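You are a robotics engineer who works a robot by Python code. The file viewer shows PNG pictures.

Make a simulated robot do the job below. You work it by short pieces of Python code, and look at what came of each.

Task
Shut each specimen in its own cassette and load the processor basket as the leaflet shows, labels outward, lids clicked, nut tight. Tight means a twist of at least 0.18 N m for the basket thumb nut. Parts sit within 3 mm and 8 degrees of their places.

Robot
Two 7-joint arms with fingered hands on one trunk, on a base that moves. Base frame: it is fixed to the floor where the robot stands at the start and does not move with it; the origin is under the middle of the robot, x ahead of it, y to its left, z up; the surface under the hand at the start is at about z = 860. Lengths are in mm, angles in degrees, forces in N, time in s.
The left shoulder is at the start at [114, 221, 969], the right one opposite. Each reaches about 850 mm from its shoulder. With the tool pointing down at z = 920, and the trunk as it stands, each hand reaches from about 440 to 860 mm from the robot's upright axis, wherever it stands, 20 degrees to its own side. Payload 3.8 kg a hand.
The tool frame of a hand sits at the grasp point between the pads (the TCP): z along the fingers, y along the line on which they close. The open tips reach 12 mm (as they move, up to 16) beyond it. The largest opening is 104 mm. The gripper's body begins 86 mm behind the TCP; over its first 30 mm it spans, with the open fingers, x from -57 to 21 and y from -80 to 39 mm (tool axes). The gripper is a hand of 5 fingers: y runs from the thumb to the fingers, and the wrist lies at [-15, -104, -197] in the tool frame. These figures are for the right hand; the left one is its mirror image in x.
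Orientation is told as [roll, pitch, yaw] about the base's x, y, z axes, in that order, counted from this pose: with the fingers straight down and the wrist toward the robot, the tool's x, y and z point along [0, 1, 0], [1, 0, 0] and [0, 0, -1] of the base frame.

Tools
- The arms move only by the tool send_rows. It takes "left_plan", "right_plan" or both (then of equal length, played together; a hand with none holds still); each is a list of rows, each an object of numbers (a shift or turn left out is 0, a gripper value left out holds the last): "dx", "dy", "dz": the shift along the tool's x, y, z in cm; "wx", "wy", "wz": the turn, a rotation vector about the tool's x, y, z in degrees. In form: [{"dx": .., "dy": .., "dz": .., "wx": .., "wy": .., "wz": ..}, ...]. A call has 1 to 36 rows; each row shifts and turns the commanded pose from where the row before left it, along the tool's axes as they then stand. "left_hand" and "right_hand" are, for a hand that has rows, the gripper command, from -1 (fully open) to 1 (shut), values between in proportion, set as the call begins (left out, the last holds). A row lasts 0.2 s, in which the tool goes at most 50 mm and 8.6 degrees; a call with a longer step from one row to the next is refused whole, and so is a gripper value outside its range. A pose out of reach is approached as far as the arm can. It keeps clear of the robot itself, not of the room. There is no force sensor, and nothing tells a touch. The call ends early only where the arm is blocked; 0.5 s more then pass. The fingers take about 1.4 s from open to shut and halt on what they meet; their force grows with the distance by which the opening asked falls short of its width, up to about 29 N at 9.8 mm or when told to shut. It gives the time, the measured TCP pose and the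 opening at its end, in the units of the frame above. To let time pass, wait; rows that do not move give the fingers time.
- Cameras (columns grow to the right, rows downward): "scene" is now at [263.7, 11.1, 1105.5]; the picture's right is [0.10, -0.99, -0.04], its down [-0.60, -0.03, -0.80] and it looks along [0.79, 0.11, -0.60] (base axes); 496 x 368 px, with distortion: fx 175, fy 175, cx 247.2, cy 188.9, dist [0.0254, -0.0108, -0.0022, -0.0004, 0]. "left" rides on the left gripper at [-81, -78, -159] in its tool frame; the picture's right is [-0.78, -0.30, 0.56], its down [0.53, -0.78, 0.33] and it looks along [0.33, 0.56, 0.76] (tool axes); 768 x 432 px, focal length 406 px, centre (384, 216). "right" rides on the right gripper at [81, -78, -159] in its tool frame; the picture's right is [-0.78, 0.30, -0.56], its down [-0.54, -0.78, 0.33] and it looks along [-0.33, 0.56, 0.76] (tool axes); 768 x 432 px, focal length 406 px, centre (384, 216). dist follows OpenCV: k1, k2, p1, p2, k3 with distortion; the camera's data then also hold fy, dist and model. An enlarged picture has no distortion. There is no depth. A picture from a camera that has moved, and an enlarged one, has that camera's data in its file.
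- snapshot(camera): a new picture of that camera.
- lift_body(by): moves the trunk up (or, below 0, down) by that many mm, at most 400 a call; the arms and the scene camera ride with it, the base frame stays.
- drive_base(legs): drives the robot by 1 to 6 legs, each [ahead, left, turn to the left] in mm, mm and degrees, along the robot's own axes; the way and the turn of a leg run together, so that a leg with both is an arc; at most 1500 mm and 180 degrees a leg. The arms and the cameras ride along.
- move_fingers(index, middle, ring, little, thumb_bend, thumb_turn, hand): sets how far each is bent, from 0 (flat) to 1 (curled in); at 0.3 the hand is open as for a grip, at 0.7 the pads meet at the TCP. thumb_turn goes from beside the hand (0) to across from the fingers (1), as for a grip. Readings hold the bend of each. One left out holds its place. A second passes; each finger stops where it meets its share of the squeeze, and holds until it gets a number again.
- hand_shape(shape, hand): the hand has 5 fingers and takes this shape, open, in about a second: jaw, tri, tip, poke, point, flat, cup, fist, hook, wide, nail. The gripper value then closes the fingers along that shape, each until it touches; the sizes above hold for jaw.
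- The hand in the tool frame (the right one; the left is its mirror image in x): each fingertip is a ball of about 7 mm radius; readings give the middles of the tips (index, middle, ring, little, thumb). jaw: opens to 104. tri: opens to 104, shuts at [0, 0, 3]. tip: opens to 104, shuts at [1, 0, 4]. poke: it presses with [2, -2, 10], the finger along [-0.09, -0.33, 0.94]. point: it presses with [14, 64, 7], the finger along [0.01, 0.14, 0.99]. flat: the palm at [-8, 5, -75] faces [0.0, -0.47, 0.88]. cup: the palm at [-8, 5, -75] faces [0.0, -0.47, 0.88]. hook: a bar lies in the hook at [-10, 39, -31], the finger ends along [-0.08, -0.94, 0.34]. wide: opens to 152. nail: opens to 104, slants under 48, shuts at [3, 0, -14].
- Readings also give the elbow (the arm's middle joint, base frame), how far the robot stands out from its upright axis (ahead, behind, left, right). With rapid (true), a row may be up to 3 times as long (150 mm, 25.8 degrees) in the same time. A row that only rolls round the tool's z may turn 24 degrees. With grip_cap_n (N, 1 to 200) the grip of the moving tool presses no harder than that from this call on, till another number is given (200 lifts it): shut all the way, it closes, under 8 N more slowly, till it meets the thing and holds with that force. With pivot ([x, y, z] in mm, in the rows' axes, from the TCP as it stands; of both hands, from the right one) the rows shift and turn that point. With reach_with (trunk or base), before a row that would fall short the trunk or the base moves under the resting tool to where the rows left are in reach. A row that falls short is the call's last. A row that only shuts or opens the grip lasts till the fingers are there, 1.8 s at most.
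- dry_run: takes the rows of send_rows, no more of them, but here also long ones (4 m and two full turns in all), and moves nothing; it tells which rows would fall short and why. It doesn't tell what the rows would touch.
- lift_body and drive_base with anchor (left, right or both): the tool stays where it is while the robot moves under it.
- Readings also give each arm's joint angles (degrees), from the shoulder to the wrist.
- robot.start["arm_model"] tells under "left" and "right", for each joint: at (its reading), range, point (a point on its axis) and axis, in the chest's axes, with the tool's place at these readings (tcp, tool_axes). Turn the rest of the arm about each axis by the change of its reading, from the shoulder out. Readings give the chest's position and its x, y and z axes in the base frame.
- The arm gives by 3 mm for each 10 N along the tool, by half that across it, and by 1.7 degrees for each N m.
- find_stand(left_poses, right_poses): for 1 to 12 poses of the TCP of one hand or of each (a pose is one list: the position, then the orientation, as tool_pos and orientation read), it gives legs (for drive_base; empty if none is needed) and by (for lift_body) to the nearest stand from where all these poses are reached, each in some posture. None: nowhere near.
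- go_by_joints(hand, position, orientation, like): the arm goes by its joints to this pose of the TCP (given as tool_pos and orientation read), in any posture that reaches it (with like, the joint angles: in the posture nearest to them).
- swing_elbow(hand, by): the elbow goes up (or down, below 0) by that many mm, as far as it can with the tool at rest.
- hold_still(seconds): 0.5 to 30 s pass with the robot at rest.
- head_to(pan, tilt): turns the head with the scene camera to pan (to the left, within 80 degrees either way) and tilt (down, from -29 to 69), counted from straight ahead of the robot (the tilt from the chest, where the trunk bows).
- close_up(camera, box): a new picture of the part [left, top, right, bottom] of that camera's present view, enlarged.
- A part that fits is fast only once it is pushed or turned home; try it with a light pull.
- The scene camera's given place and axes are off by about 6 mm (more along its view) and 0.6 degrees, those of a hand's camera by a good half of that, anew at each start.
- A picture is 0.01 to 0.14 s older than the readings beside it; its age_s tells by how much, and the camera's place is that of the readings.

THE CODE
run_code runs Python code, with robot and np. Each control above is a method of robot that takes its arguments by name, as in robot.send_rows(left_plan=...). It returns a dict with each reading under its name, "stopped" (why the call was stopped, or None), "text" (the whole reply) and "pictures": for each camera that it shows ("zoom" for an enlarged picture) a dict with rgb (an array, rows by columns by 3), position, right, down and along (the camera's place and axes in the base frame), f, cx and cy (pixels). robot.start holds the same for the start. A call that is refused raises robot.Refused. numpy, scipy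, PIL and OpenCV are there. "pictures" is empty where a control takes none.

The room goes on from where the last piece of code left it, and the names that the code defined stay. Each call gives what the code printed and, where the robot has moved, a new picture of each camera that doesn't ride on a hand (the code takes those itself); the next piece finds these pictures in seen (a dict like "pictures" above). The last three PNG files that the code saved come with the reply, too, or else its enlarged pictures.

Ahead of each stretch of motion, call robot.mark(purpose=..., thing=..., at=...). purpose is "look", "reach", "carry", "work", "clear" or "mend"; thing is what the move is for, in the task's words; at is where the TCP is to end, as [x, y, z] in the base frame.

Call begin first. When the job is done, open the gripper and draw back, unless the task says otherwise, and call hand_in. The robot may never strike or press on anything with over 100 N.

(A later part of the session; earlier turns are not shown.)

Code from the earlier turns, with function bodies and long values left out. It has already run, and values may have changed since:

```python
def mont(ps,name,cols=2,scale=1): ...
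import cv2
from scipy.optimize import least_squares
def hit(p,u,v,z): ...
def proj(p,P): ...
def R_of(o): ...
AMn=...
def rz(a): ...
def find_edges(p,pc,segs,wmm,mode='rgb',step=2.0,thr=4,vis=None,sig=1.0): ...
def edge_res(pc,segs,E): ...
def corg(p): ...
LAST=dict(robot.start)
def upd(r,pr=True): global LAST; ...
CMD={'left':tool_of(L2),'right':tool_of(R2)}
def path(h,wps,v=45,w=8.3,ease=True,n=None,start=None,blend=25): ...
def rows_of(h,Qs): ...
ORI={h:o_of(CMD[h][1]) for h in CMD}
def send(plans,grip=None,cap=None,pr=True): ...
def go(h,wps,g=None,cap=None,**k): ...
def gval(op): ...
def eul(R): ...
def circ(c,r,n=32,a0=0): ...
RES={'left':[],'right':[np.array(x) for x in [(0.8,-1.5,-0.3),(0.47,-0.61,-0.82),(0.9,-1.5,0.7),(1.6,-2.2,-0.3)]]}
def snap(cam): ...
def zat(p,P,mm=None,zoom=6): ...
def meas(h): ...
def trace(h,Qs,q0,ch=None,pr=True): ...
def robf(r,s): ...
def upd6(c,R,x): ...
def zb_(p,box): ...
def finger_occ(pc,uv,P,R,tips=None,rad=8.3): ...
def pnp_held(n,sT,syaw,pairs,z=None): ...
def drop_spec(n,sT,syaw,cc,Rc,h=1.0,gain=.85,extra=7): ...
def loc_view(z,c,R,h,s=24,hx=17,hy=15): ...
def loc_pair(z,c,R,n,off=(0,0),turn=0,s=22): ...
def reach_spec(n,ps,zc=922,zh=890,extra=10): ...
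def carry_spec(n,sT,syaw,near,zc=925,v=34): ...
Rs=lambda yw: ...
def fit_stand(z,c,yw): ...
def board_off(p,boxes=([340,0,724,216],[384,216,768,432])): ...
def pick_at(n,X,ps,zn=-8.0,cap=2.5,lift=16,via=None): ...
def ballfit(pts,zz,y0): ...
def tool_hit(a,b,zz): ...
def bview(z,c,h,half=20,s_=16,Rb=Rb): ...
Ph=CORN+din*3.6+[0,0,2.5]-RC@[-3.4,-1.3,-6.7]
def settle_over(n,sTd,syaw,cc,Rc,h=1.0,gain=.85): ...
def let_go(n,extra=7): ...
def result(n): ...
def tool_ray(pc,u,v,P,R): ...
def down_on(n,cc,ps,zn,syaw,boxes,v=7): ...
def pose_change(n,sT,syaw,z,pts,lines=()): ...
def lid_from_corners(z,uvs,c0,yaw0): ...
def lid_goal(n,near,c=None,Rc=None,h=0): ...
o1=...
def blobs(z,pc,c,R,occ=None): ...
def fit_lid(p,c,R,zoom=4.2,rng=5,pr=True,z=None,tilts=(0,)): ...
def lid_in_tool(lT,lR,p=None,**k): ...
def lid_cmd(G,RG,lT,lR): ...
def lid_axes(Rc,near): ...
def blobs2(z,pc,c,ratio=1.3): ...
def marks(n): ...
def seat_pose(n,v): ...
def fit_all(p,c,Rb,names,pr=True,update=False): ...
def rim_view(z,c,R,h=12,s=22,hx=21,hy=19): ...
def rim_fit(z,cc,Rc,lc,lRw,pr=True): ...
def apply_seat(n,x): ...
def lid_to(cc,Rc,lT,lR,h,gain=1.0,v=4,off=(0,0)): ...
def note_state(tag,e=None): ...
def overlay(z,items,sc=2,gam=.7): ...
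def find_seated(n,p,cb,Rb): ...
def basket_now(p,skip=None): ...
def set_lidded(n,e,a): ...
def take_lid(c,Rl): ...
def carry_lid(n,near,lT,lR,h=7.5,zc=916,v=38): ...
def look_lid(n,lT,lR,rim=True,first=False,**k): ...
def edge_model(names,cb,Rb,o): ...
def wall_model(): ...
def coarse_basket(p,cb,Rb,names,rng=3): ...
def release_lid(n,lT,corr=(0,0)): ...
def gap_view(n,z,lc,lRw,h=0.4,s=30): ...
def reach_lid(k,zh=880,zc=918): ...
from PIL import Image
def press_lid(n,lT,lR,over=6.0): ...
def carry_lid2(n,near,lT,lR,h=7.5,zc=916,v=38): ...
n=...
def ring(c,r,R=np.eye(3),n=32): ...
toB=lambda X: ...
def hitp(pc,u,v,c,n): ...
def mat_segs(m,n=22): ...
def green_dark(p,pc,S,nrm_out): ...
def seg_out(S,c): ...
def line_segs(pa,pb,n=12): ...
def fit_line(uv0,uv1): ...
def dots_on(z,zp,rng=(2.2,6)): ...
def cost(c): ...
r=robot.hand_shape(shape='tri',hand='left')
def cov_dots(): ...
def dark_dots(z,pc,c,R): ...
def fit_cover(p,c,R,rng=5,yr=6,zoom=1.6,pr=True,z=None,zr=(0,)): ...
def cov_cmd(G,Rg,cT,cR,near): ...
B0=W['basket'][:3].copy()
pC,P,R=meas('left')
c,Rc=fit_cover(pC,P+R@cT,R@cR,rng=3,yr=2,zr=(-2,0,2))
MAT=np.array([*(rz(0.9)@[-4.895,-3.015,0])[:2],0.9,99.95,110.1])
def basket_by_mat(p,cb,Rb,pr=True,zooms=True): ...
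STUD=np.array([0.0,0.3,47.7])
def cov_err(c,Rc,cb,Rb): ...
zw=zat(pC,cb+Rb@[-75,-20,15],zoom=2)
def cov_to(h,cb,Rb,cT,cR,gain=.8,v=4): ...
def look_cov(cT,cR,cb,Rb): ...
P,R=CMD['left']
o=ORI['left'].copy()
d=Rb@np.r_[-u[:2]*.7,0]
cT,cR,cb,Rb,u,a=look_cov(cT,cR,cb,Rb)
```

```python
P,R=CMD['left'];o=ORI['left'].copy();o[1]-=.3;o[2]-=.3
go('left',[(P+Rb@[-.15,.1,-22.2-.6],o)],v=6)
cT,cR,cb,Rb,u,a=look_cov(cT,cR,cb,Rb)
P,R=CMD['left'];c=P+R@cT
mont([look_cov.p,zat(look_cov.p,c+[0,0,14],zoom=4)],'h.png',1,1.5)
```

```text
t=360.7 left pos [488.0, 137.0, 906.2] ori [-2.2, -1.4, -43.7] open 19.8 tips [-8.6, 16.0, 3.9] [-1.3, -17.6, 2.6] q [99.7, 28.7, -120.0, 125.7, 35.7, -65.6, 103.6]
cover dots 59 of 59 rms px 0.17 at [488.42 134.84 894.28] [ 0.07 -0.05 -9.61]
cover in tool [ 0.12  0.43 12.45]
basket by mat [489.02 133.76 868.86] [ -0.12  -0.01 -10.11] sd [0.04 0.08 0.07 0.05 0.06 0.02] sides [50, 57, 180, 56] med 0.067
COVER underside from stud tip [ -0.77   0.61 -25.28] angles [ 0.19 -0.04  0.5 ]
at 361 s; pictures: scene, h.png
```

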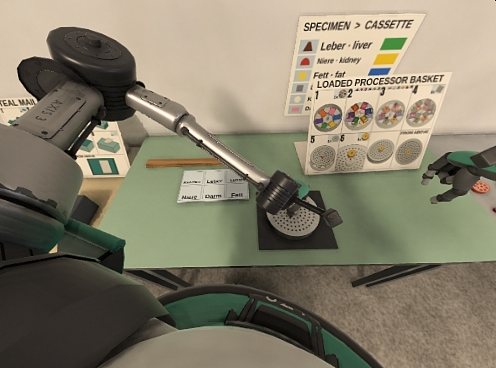

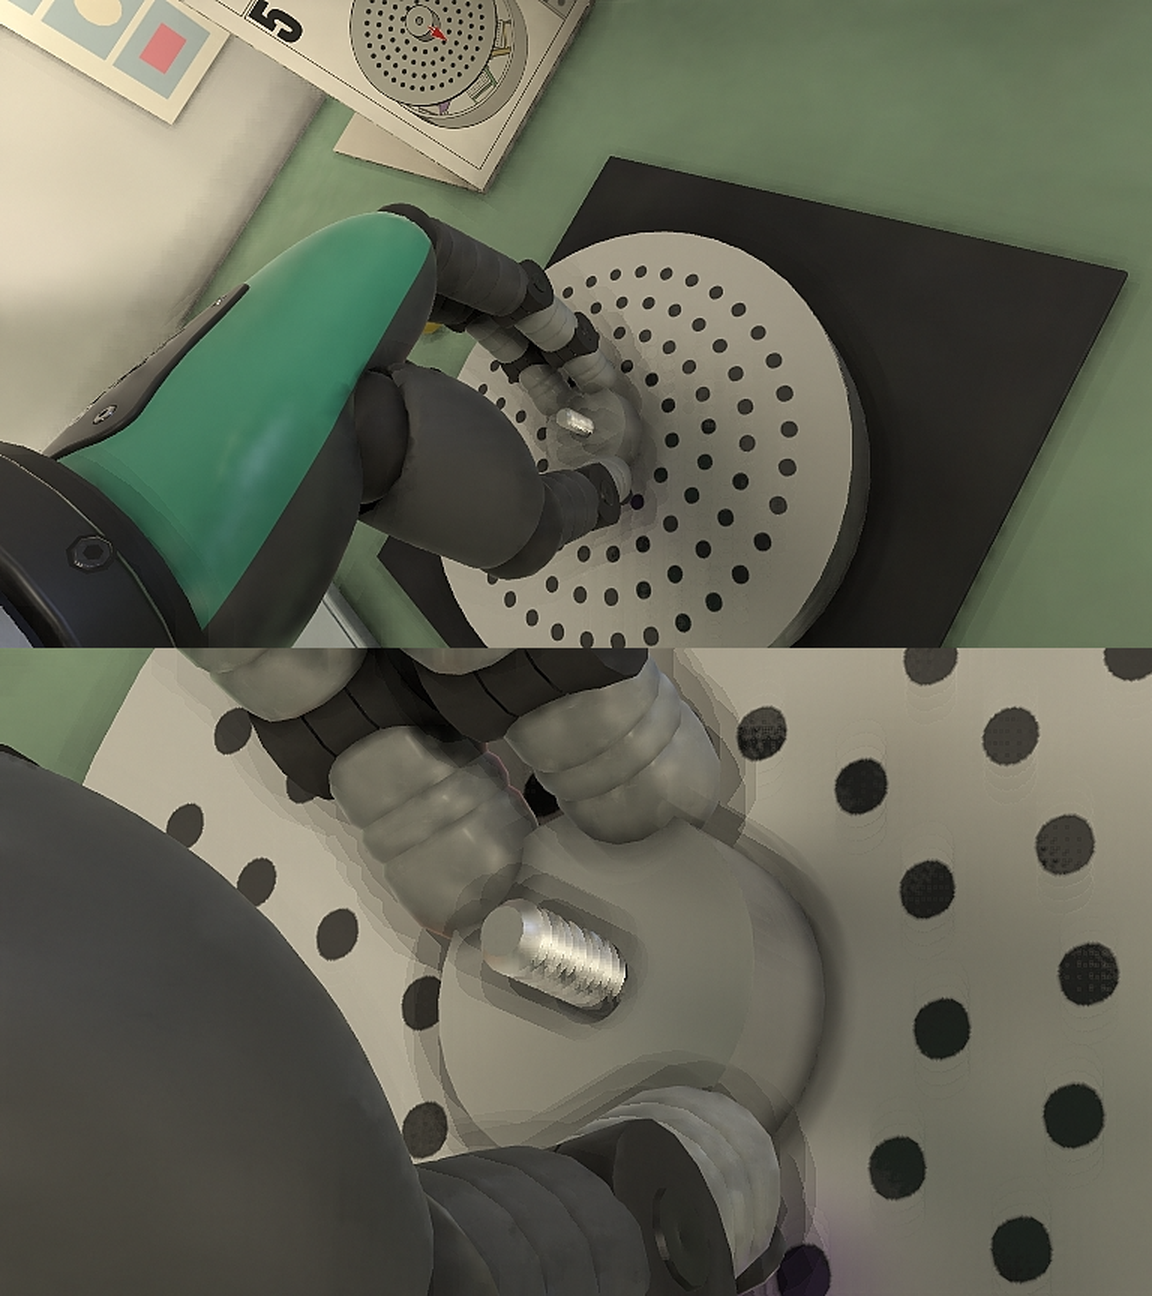

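```python
print({k:LAST[k] for k in LAST if k.startswith('right_')});print(CMD['right'][0],ORI['right'])
print(AMn['left']['rng'].tolist());print(AMn['right']['rng'].tolist())
S0_=np.array([488.4,137.2])
POKE=np.array([2,-2,10.])
def hold_pose(dirn,phi,r=66,z=894.5,roll=0):
    o=np.array([roll,-phi,dirn-180.]);X=np.r_[S0_+r*np.array([np.cos(np.radians(dirn)),np.sin(np.radians(dirn))]),z];Rr=R_of(o)
    ball=POKE-7*np.array([-0.09,-0.33,0.94])
    return X+[0,0,7]-Rr@ball,o
for dirn in (240,255,270):
    for phi in (40,50):
        Pt,o=hold_pose(dirn,phi)
        Q=path('right',[(Pt+[-20,-70,60],o),(Pt+[0,0,15],o),(Pt,o)])
        out,ms=trace('right',Q,LAST['right_joint angles'],pr=False)
        print(dirn,phi,np.round(Pt),'min margin',min(ms),'end',ms[-1],np.round(out[-1]),robot.dry_run(right_plan=rows_of('right',Q))['text'].split('\n')[0][:120])
Q=[np.r_[S0_,918,0,0,y] for y in np.arange(-44,70,8.)];out,ms=trace('left',Q,LAST['left_joint angles'],pr=False)
for q,x,m_ in zip(Q,out,ms): print(q[5],m_,np.round(x))
Q=[np.r_[S0_,918,0,0,y] for y in np.arange(-44,-250,-8.)];out,ms=trace('left',Q,LAST['left_joint angles'],pr=False)
for q,x,m_ in list(zip(Q,out,ms))[::2]: print(q[5],m_,np.round(x))
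```

```text
{'right_tool_pos': [422.3, -154.4, 1010.8], 'right_orientation': [0.2, 0.1, -19.9], 'right_opening': 37.8, 'right_shape': 'tip', 'right_bend': [0.55, 0.93, 0.95, 0.96, 0.55, 1.0], 'right_fingertips': [[-0.6, 26.2, 4.0], [-8.9, -4.0, -46.9], [-24.5, -7.2, -55.3], [-36.9, -7.4, -61.9], [0.3, -25.4, 3.0]], 'right_joint angles': [79.4, 81.6, -78.7, 120.7, 66.7, -57.0, 35.0], 'right_elbow': [-6.9, -153.6, 1216.7]}
[ 422.73 -152.71 1011.12] [  0.13   0.14 -19.88]
[[-66.0, 170.0], [-23.0, 147.0], [-147.0, 147.0], [2.0, 144.0], [-164.0, 164.0], [-115.0, 115.0], [-172.0, 172.0]]
[[-66.0, 170.0], [-23.0, 147.0], [-147.0, 147.0], [2.0, 144.0], [-164.0, 164.0], [-115.0, 115.0], [-172.0, 172.0]]
240 40 [456.  77. 904.] min margin 14 end 38 [ 20.  48. -36.  99. 126. -59. -88.] every row is in reach
240 50 [456.  76. 903.] min margin 3 end 41 [ 11.  35. -21.  93. 123. -71. -92.] every row is in reach
255 40 [473.  70. 904.] min margin 21 end 34 [ 31.  36. -37.  82. 121. -81. -90.] every row is in reach
255 50 [473.  70. 903.] min margin 14 end 26 [ 27.  29. -28.  75. 123. -89. -94.] every row is in reach
270 40 [491.  69. 904.] min margin 14 end 18 [ 46.  26. -46.  62. 122. -97. -98.] every row is in reach
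270 50 [491.  68. 903.] min margin 8 end 11 [  45.   21.  -41.   51.  125. -104. -102.] every row is in reach
-44.0 18 [  96.   30. -114.  126.   39.  -71.   97.]
-36.0 19 [  91.   29. -109.  125.   39.  -79.  101.]
-28.0 21 [  88.   26. -106.  123.   39.  -87.  106.]
-20.0 22 [  85.   24. -104.  121.   40.  -93.  112.]
-12.0 17 [  84.   21. -103.  119.   42.  -98.  118.]
-4.0 12 [  84.   18. -102.  116.   45. -103.  125.]
4.0 10 [  85.   15. -103.  113.   50. -105.  132.]
12.0 8 [  87.   13. -103.  110.   55. -107.  140.]
20.0 7 [  89.   10. -105.  106.   61. -108.  147.]
28.0 7 [  91.    7. -106.  103.   68. -108.  154.]
36.0 8 [  93.    5. -108.   99.   74. -107.  161.]
44.0 6 [  95.    3. -110.   95.   81. -106.  166.]
52.0 2 [  88.    4. -103.   91.   78. -113.  170.]
60.0 -1 [  88.    2. -103.   84.   82. -113.  170.]
68.0 -1 [  88.   -1. -104.   75.   87. -113.  170.]
-44.0 18 [  96.   30. -114.  126.   39.  -71.   97.]
-60.0 18 [  90.   38. -108.  126.   38.  -61.   75.]
-76.0 20 [  85.   42. -103.  124.   46.  -51.   51.]
-92.0 24 [  83.   44. -100.  120.   61.  -44.   23.]
-108.0 29 [ 80.  44. -95. 115.  79. -44.  -7.]
-124.0 36 [ 76.  41. -89. 108.  93. -52. -34.]
-140.0 43 [ 72.  36. -83. 101. 101. -63. -54.]
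-156.0 41 [ 70.  31. -80.  94. 105. -74. -70.]
-172.0 30 [ 71.  25. -80.  87. 107. -85. -84.]
-188.0 22 [ 74.  19. -83.  81. 109. -93. -98.]
-204.0 16 [  78.   14.  -88.   76.  110.  -99. -111.]
-220.0 12 [  82.   10.  -94.   72.  111. -103. -125.]
-236.0 9 [  86.    5.  -99.   72.  110. -106. -138.]
at 361 s; pictures: scene
```

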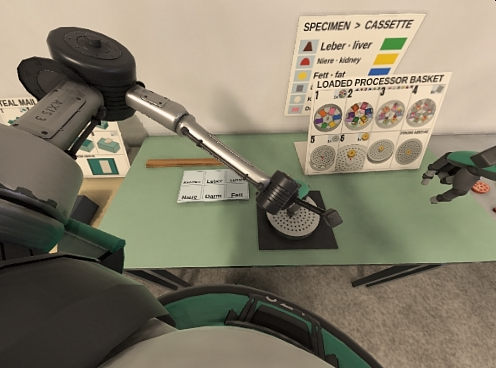

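```python
s=snap('scene');zn0=zat(s,np.array([638,107,866.]),zoom=6)
im=np.asarray(zn0['rgb']).astype(float);M=(im[...,0]>im[...,2]*1.9)&(im[...,0]>im[...,1]*1.12)&(im[...,0]>90)
k,lab,st,ce=cv2.connectedComponentsWithStats(M.astype(np.uint8));i=1+np.argmax(st[1:,4]);NUT=hit(corg(zn0),*ce[i],866.5);print('nut',NUT,st[i])
assert np.linalg.norm(NUT[:2]-[638,107])<6
NUT[:2]=(NUT[:2]+[638,107])/2
robot.mark(purpose='clear',thing='perforated cover',at=[488,137,936])
P,R=CMD['left'];o=ORI['left'].copy();o1=np.array([0,0,-43.])
send({'left':[np.r_[P,o],np.r_[P+[0,0,1.5],o],np.r_[P+[0,0,14],(o+o1)/2],np.r_[P+[0,0,28],o1]]},{'left':gval(44)},cap=200)
robot.mark(purpose='reach',thing='basket thumb nut',at=[round(NUT[0]),round(NUT[1]),873])
r=robot.hand_shape(shape='poke',hand='right');upd(r,False);print(LAST['right_fingertips'],LAST['right_opening'])
pC,P,R=meas('left')
c,Rc=fit_cover(pC,B0+[0,0,25],rz(-9.7),rng=3,yr=2,zr=(-2,0,2));cb,Rb=basket_by_mat(pC,B0,rz(-10.2));u,a=cov_err(c,Rc,cb,Rb)
Ph,oh=hold_pose(255,45)
QR=path('right',[(Ph+[-22,-85,50],oh+[0,6,-12]),(Ph+[0,0,14],oh)],v=40,blend=30)
QL=path('left',[([545,126,938],-42),([NUT[0],NUT[1],925],-40),([NUT[0],NUT[1],889],-40)],v=30,blend=22,n=len(QR)-3)
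print(len(QL),len(QR));n=max(len(QL),len(QR));QL+=[QL[-1]]*(n-len(QL));QR+=[QR[-1]]*(n-len(QR))
print(robot.dry_run(left_plan=rows_of('left',QL),right_plan=rows_of('right',QR))['text'][:400])
zst=zat(pC,c+Rc@[0,0,16],zoom=5)
Image.fromarray(overlay(zst,[(ring(c+Rc@[0,0,12],15,Rc,36),(255,0,0)),(ring(c+Rc@[0,0,22.5],2,Rc,12),(0,255,255))],2)).save('a.png')
```

```text
nut [712.99 -68.12 866.5 ] [464  51   9  18  82]
Traceback (most recent call last):
  File "code271", line 4, in <module>
    assert np.linalg.norm(NUT[:2]-[638,107])<6
           ^^^^^^^^^^^^^^^^^^^^^^^^^^^^^^^^^^^
AssertionError
at 361 s; pictures: 1491_zoom.png
```

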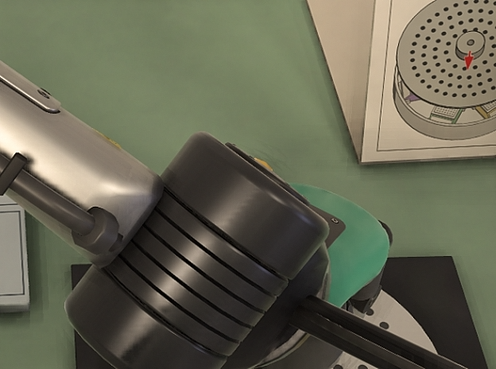

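```python
NUT=np.array([638,107,866.5])
robot.mark(purpose='clear',thing='perforated cover',at=[488,137,936])
P,R=CMD['left'];o=ORI['left'].copy();o1=np.array([0,0,-43.])
send({'left':[np.r_[P,o],np.r_[P+[0,0,1.5],o],np.r_[P+[0,0,14],(o+o1)/2],np.r_[P+[0,0,28],o1]]},{'left':gval(44)},cap=200)
robot.mark(purpose='reach',thing='basket thumb nut',at=[round(NUT[0]),round(NUT[1]),873])
r=robot.hand_shape(shape='poke',hand='right');upd(r,False);print(LAST['right_fingertips'],LAST['right_opening'])
pC,P,R=meas('left')
c,Rc=fit_cover(pC,B0+[0,0,25],rz(-9.7),rng=3,yr=2,zr=(-2,0,2));cb,Rb=basket_by_mat(pC,B0,rz(-10.2));u,a=cov_err(c,Rc,cb,Rb)
Ph,oh=hold_pose(255,45)
QR=path('right',[(Ph+[-22,-85,50],oh+[0,6,-12]),(Ph+[0,0,14],oh)],v=40,blend=30)
QL=path('left',[([545,126,938],-42),([NUT[0],NUT[1],925],-40),([NUT[0],NUT[1],889],-40)],v=30,blend=22,n=len(QR)-3)
print(len(QL),len(QR));n=max(len(QL),len(QR));QL+=[QL[-1]]*(n-len(QL));QR+=[QR[-1]]*(n-len(QR))
print(robot.dry_run(left_plan=rows_of('left',QL),right_plan=rows_of('right',QR))['text'][:400])
zst=zat(pC,c+Rc@[0,0,16],zoom=5)
Image.fromarray(overlay(zst,[(ring(c+Rc@[0,0,12],15,Rc,36),(255,0,0)),(ring(c+Rc@[0,0,22.5],2,Rc,12),(0,255,255))],2)).save('a.png')
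Image.fromarray(overlay(pC,[(ring([638,107,872],14,n=12),(255,0,0))],2)).save('g.png')
```

```text
t=363.2 left pos [489.1, 137.1, 932.4] ori [-0.1, 0.0, -43.0] open 43.8 tips [-8.8, 28.9, 3.8] [0.0, -29.7, 2.9] q [102.8, 28.1, -116.7, 126.6, 43.2, -69.1, 100.4]
[[0.4, 13.7, 6.1], [-8.8, -2.9, -43.1], [-25.1, -7.0, -49.8], [-38.9, -8.9, -55.9], [36.5, 38.8, -30.9]] 0.1
cover dots 77 of 77 rms px 0.14 at [488.5  134.43 895.44] [ 0.04  0.03 -9.76]
basket by mat [489.08 133.49 869.88] [ -0.31   0.07 -10.27] sd [0.04 0.08 0.09 0.06 0.08 0.03] sides [45, 60, 185, 54] med 0.063
COVER underside from stud tip [ -0.77   0.4  -25.14] angles [ 0.34 -0.05  0.51]
12 15
every row is in reach
left fingertips at the last pose, as now bent (base frame): [[655.0, 82.0, 883.0], [666.0, 95.0, 883.0], [649.0, 131.0, 943.0], [656.0, 141.0, 949.0], [616.0, 127.0, 884.0]]
right fingertips at the last pose, as now bent (base frame): [[477.0, 83.0, 923.0], [474.0, 35.0, 946.0], [487.0, 23.0, 949.0], [499.0, 15.0, 951.0], [439.0, 84.0, 967.0]]
at 365 s; pictures: scene, a.png, g.png
```

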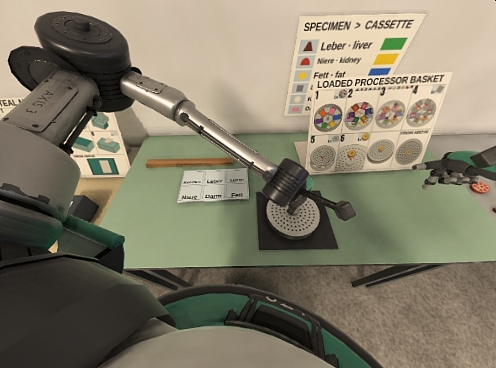

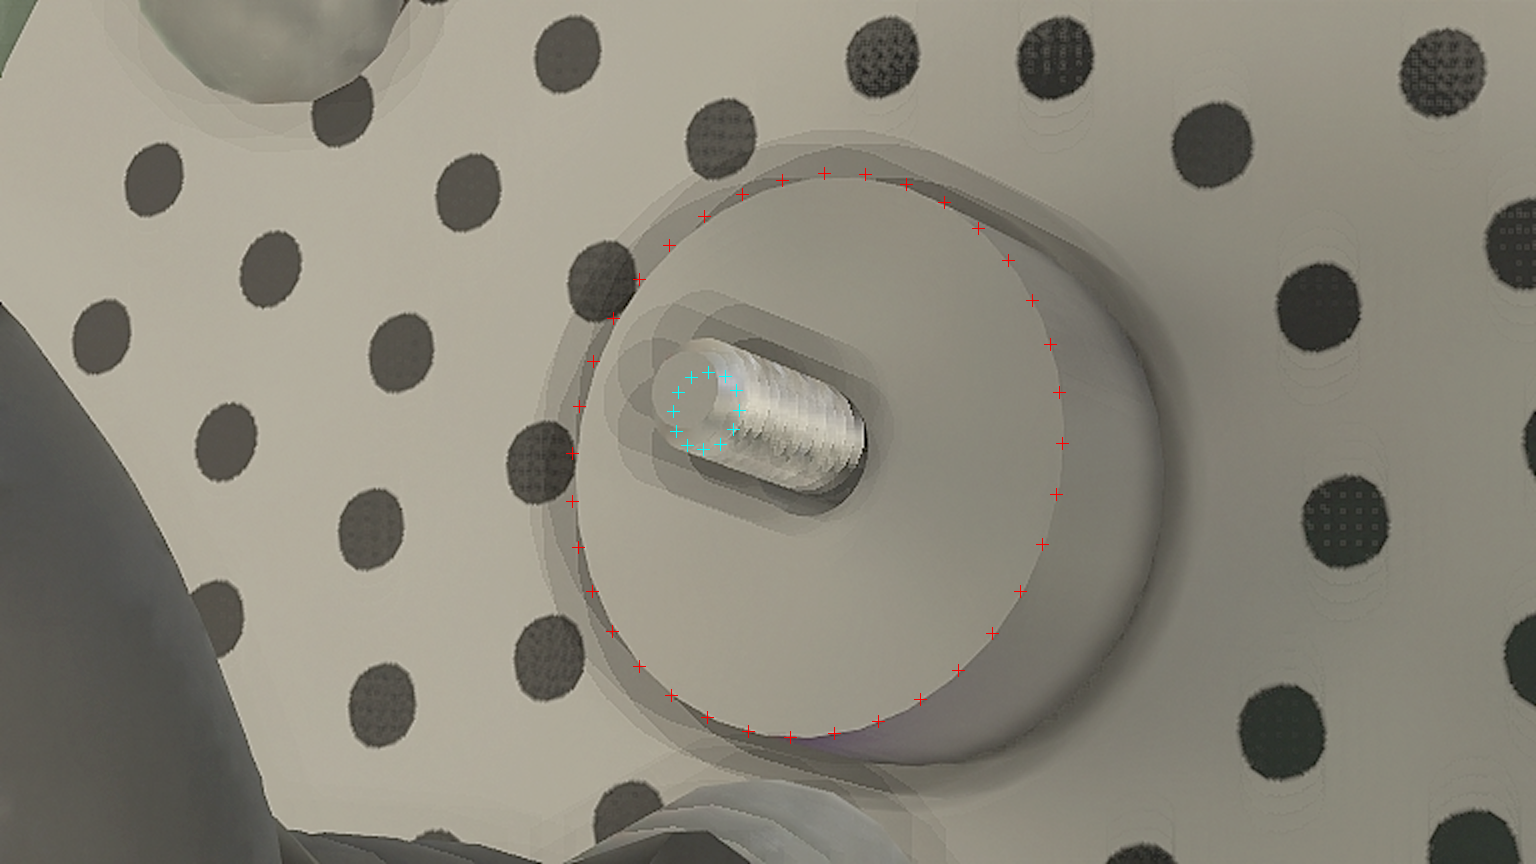

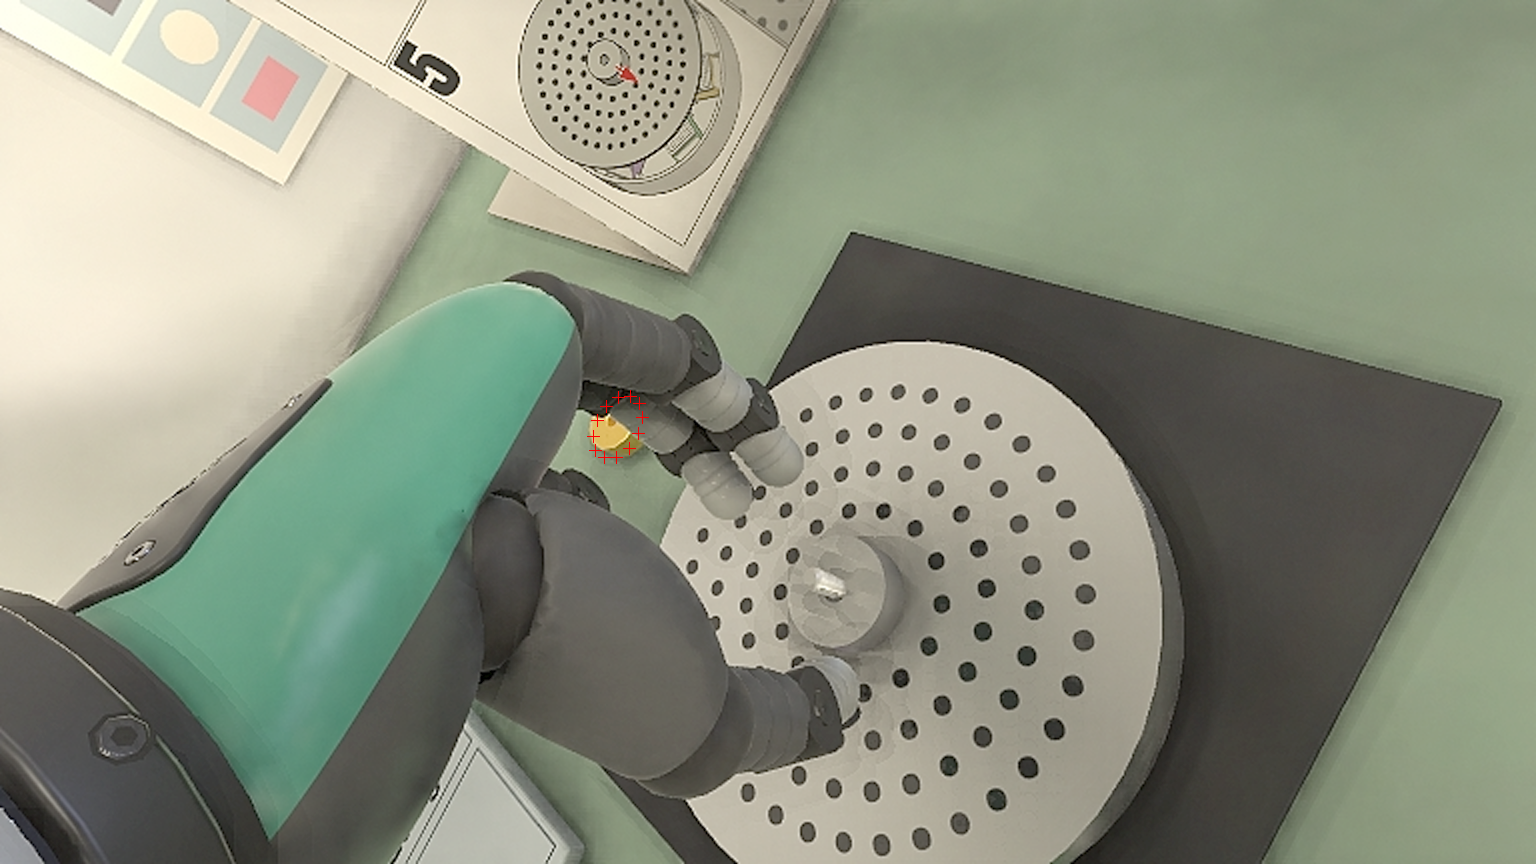

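```python
r=robot.snapshot(camera='right');print([k for k in r if k!='pictures']);print(r['text'][:1500])
pR=r['pictures']['right']
s=snap('scene');z1=zb_(s,[400,140,496,212])
mont([pR,z1],'h.png',2,1.3)
print(LAST['right_bend'],LAST['right_shape'])
```

```text
['stopped', 'text', 'taken']
taken
[0.59, 0.9, 0.92, 0.92, 0.0, 0.07] poke
at 365 s; pictures: h.png
```

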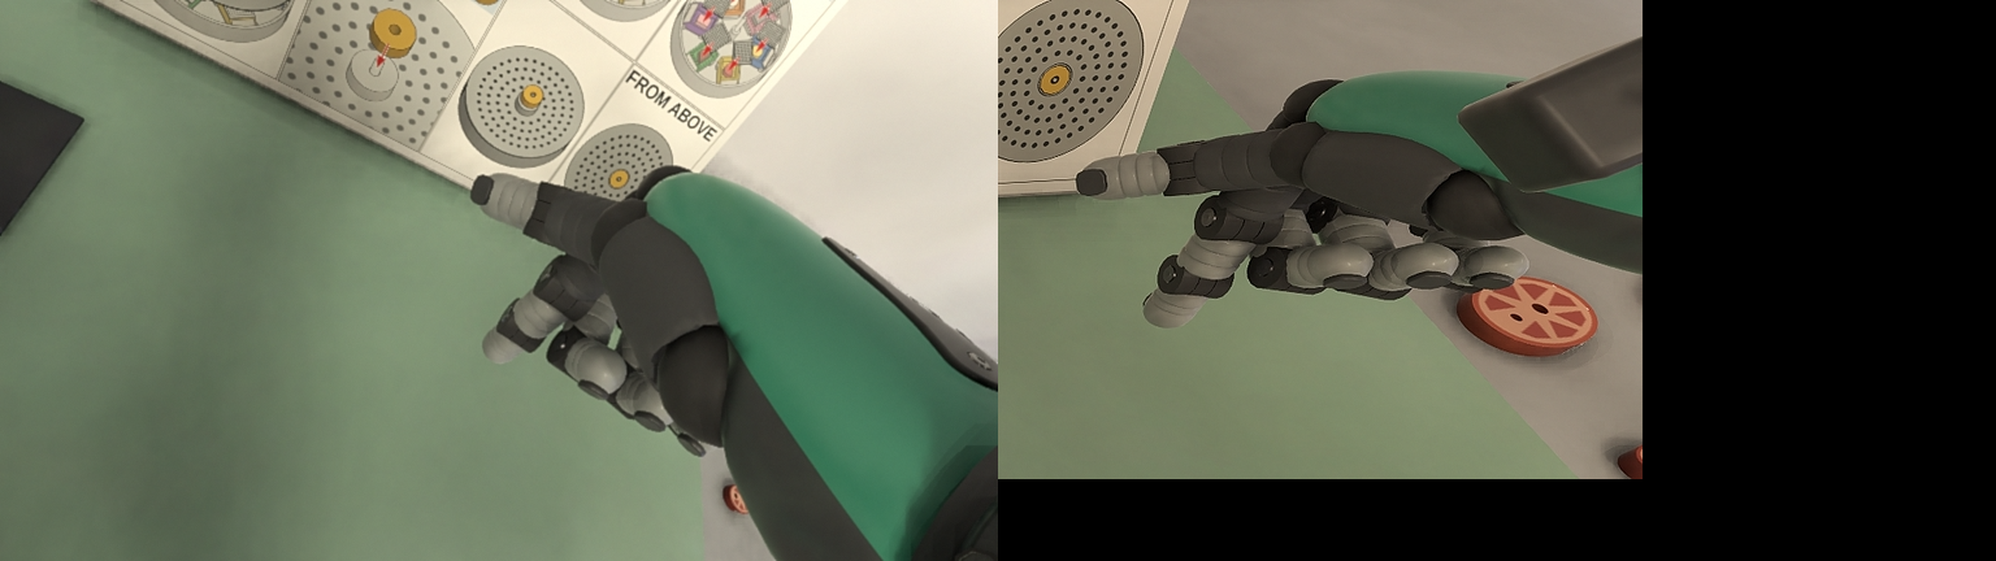

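```python
send({'left':QL,'right':QR},{'right':1,'left':gval(42)},cap=200)
print(LAST['right_fingertips'],LAST['right_bend'],LAST['right_elbow']);print(LAST['left_fingertips'])
pN,P,R=meas('left');print(RES['left'][-2:])
zn=zat(pN,NUT-np.mean(RES['left'][-2:],0),zoom=5)
pR,_,_=meas('right');print(RES['right'][-2:])
Image.fromarray(np.asarray(zn['rgb']).astype(np.uint8)).resize((1536,864),Image.LANCZOS).save('a.png')
s=snap('scene');z1=zb_(s,[250,160,390,264])
mont([pR,z1],'g.png',2,1.3)
```

```text
t=368.3 left pos [638.4, 108.2, 887.4] ori [0.1, 0.0, -40.2] open 42.7 tips [-9.0, 28.2, 3.3] [-0.5, -29.0, 3.1] q [98.9, 28.6, -120.2, 98.9, 48.0, -49.4, 83.7]
t=368.3 right pos [475.1, 68.0, 919.7] ori [0.0, -45.0, 75.0] open 0.1 tips [4.5, -8.1, 0.4] [16.2, 6.5, -38.6] q [45.3, 45.2, -60.4, 80.5, 144.6, -73.9, -100.9]
[[4.5, -8.1, 0.4], [-9.3, -4.0, -47.2], [-24.8, -6.8, -54.9], [-37.1, -8.8, -62.0], [16.2, 6.5, -38.6]] [0.73, 0.93, 0.95, 0.96, 1.0, 0.86] [116.1, -115.9, 1070.8]
[[-9.0, 28.2, 3.3], [8.2, 27.8, 3.9], [25.2, -7.0, -56.5], [36.3, -8.0, -61.8], [-0.5, -29.0, 3.1]]
[array([ 1.21,  0.48, -0.86]), array([ 0.4,  1.2, -1.6])]
[array([ 1.54, -2.23,  0.9 ]), array([ 1.92, -2.22,  2.  ])]
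at 368 s; pictures: scene, a.png, g.png
```

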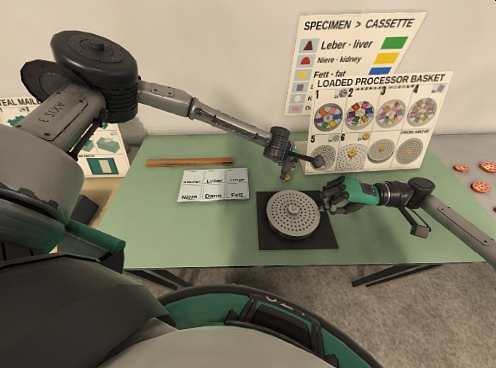

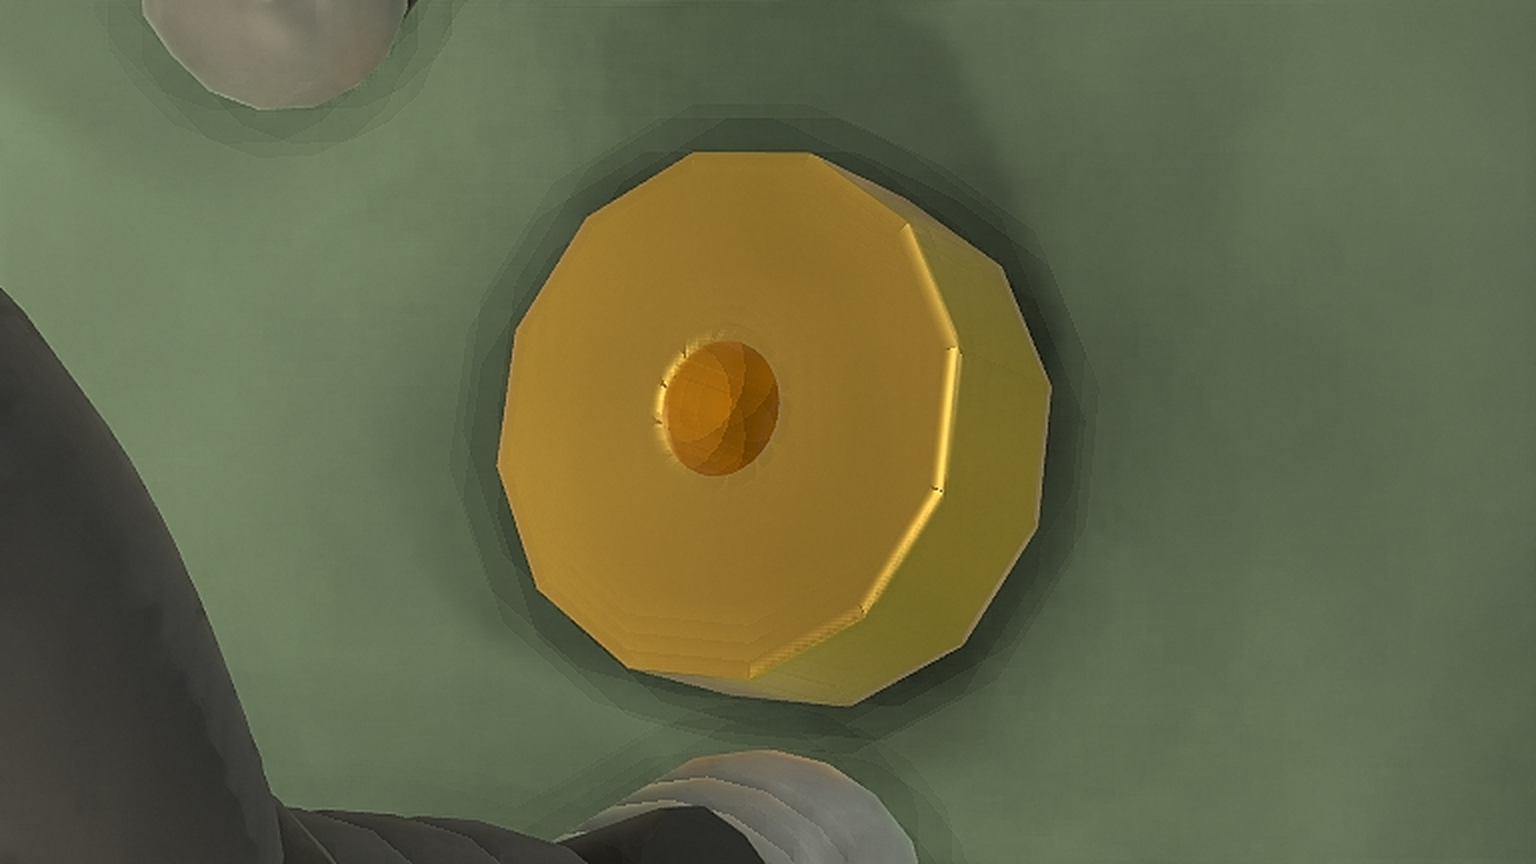

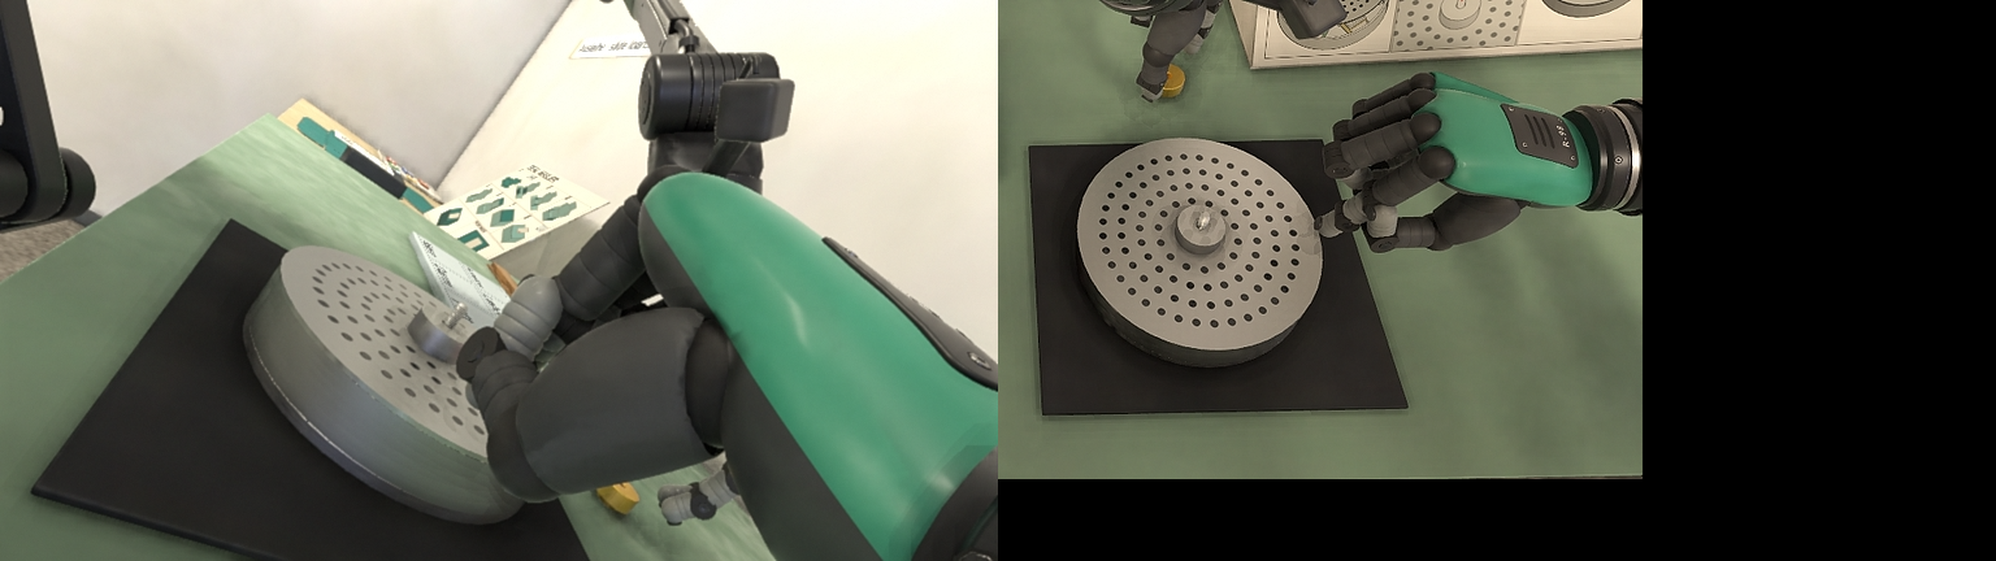

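```python
pc=corg(zn);res=np.mean(RES['left'][-2:],0);zb0=860.8-res[2]
top=np.array([(694,152),(811,153),(908,225),(958,349),(939,490),(862,611),(750,678),(627,666),(537,588),(497,467),(514,333),(587,216)])/2-.25
bot=np.array([(1002,264),(1051,385),(1038,526),(964,646),(850,706)])/2-.25
def nv(x,i,h): a=np.radians(x[4]-30*np.array(i));return np.c_[x[0]+x[2]*np.cos(a),x[1]+x[2]*np.sin(a),np.full(len(a),zb0+h)]
X=np.array([hit(pc,u,v,zb0+10) for u,v in top]);c0=X.mean(0);a0=np.degrees(np.arctan2(*(X[0]-c0)[1::-1]))
so=least_squares(lambda x:np.r_[(proj(pc,nv(x,range(12),x[3]))-top).ravel(),(proj(pc,nv(x,range(2,7),0))-bot).ravel()],[c0[0],c0[1],14,10,a0])
print(np.round(so.x,2),'rms',np.std(so.fun));xn=so.x
print('hole',np.linalg.norm(hit(pc,722/2,341/2,zb0+xn[3])-hit(pc,722/2,476/2,zb0+xn[3])), 'vertex angle in tool frame from +y', (xn[4]+40)%30)
```

```text
[637.4  105.88  13.78  10.32 -55.42] rms 0.7565041764630902
hole 6.9455361645155165 vertex angle in tool frame from +y 14.58181617673285
at 368 s; pictures: none, as the robot has not moved
```

```python
NR,NH=13.85,10.2
def nut_model():
    a=np.radians(15+30*np.arange(13));V=np.c_[NR*np.cos(a),NR*np.sin(a),np.zeros(13)];S=[]
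    for i in range(12): S.append([V[i]+(V[i+1]-V[i])*.12+[0,0,NH],V[i]+(V[i+1]-V[i])*.88+[0,0,NH]])
    for i in range(12): S.append([V[i]+(V[i+1]-V[i])*.12,V[i]+(V[i+1]-V[i])*.88])
    return np.array(S)
def brass(z):
    im=np.asarray(z['rgb']).astype(np.float32);return np.clip(((im[...,0]+im[...,1])/2-im[...,2])/(im.mean(-1)+15),0,1.5)
cN=np.array([xn[0],xn[1],zb0]);RN=rz(xn[4]-15)
Pt=cN-R_of([0,0,-40.3])@[-0.4,0.4,12.3]
QL=path('left',[(Pt,-40.3)],v=8)
PR,RR=CMD['right'];fw=np.array([np.cos(np.radians(75)),np.sin(np.radians(75)),0])
QR=path('right',[(PR+fw*9.5+[3,0,-7],ORI['right'])],v=8,n=len(QL))
send({'left':QL,'right':QR},{'left':gval(37)},cap=200);print(LAST['left_fingertips'])
pN,P,R=meas('left');print(RES['left'][-2:])
zn=zat(pN,cN+[0,0,5],zoom=4.5)
Image.fromarray(overlay(zn,[(nut_model().reshape(-1,3)@RN.T+cN,(0,0,255))],2,gam=1)).save('h.png')
```

```text
t=369.2 left pos [638.6, 105.1, 871.4] ori [0.1, 0.0, -40.2] open 36.5 tips [-8.4, 26.2, 4.2] [0.3, -25.6, 2.9] q [96.8, 27.7, -120.2, 97.5, 46.0, -49.0, 84.7]
t=369.2 right pos [479.8, 76.8, 911.4] ori [0.0, -45.0, 74.9] open 0.1 tips [4.5, -8.1, 0.4] [16.2, 6.5, -38.6] q [44.9, 43.5, -60.7, 79.8, 143.7, -72.8, -101.1]
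[[-8.4, 26.2, 4.2], [8.8, 25.1, 4.2], [25.2, -7.0, -56.5], [36.3, -7.5, -61.5], [0.3, -25.6, 2.9]]
[array([-0.78, -0.48,  0.05]), array([ 1.25, -1.35, -2.93])]
at 369 s; pictures: scene, h.png
```

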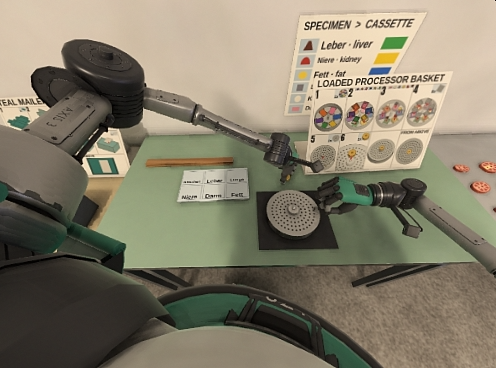

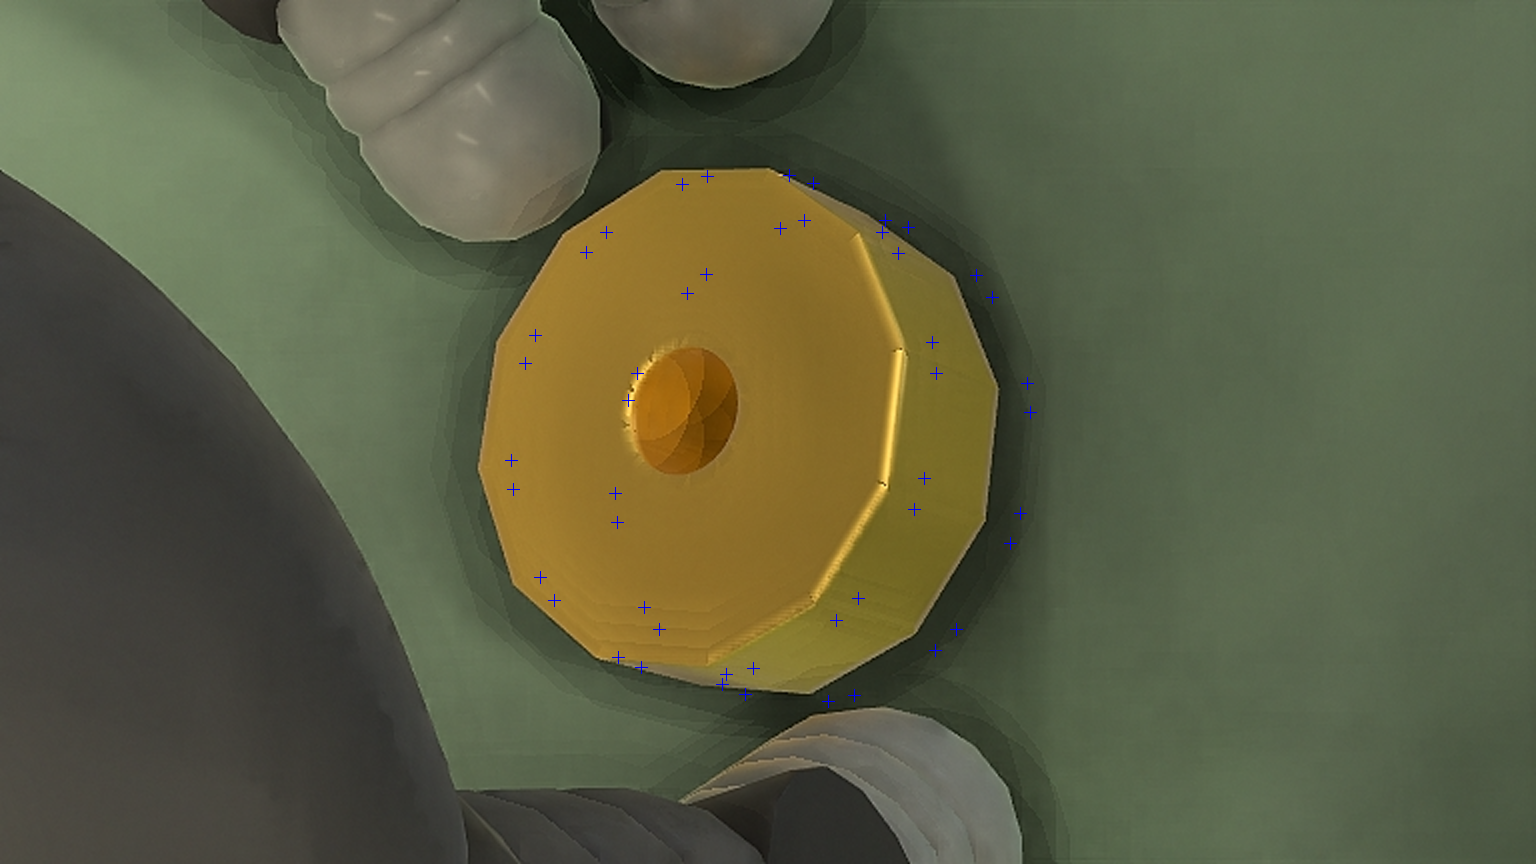

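```python
from scipy.spatial import ConvexHull
def nut_verts(r=None,h=None):
    r=NR if r is None else r;h=NH if h is None else h
    a=np.radians(15+30*np.arange(12));V=np.c_[r*np.cos(a),r*np.sin(a),np.zeros(12)];return np.r_[V,V+[0,0,h]]
def nut_edges(z,c,R,w,occ=None,hole=True):
    pc=corg(z);V=nut_verts();u=proj(pc,V@R.T+c);hl=ConvexHull(u).vertices;idx=np.c_[hl,np.roll(hl,-1)]
    b=brass(z);zz={'rgb':np.repeat((np.clip(b,0,.45)*500)[...,None],3,-1).astype(np.uint8)}
    S=(V@R.T+c)[idx];E=find_edges(zz,pc,S,w,'rgb',step=.7,thr=14)
    E=E[(E[:,1]>.1)&(E[:,1]<.9)]
    if occ is not None and len(E): E=E[~occ(pc,E[:,2:4])]
    Eh=np.zeros((0,5))
    if hole and w<1:
        Sh=circ([0,0,NH],3.45,24)@R.T+c;Eh=find_edges(z,pc,Sh,w,'rgb',step=.8,thr=3)
        if occ is not None and len(Eh): Eh=Eh[~occ(pc,Eh[:,2:4])]
    return pc,idx,E,Eh
def fit_nut(views,c,R,prior=(5,5,5,2,2,8),ws=(3,1.5,.7,.4),size=False,pr=True,fixz=None):
    global NR,NH
    for w in ws:
        D=[nut_edges(z,c,R,w,occ,hole) for z,occ,hole in views]
        def f(x,raw=False):
            c1,R1=upd6(c,R,x[:6]);V=nut_verts(NR+x[6],NH+x[7])@R1.T+c1;r=[]
            for pc,idx,E,Eh in D:
                if len(E): r.append(edge_res(pc,V[idx],E))
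                if len(Eh): r.append(edge_res(pc,circ([0,0,NH+x[7]],3.45,24)@R1.T+c1,Eh)*.5)
            r=np.concatenate(r)
            return r if raw else np.r_[robf(r,.08 if w<1 else .5)/.12,x[:6]/np.array(prior),x[6:]/(1 if size else 1e-3),[] if fixz is None else [(c1[2]-fixz)/.02]]
        so=least_squares(f,np.zeros(8));r=f(so.x,True);c,R=upd6(c,R,so.x[:6])
        if size: NR+=so.x[6];NH+=so.x[7]
    sd=np.sqrt(np.diag(np.linalg.inv(so.jac.T@so.jac)))[:6]
    if pr: print('nut',np.round(c,2),np.round(eul(R),2),'sd',np.round(sd,2),'n',[(len(d[2]),len(d[3])) for d in D],'med',round(float(np.median(np.abs(r))),3),'inl',round(float(np.mean(np.abs(r)<.12)),2))
    fit_nut.D=D;return c,R
def nut_im(z,c,R,k=0):
    im=overlay(z,[(nut_verts()@R.T+c,(0,0,255))],2,gam=.85)
    for E in fit_nut.D[k][2:]:
        for u in E[:,2:4]: cv2.circle(im,(int(u[0]*2+.5),int(u[1]*2+.5)),2,(255,0,0),-1)
    return im
occL=lambda pc,u:finger_occ(pc,u,*CMD['left'],rad=8.3)
cN,RN=fit_nut([(zn,None,True)],cN+[1,1,0],RN,prior=(5,5,5,.1,.1,5),size=True,fixz=860.8+1.4)
print(NR,NH,'in tool',R.T@(cN-P))
Image.fromarray(nut_im(zn,cN,RN)).save('a.png')
```

```text
nut [639.37 106.26 862.2 ] [  0.01   0.02 -70.29] sd [0.05 0.02 0.02 0.09 0.1  0.43] n [(120, 24)] med 0.01 inl 0.99
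14.01942132795893 10.386597995114071 in tool [ 1.16  1.66 12.13]
at 369 s; pictures: a.png
```

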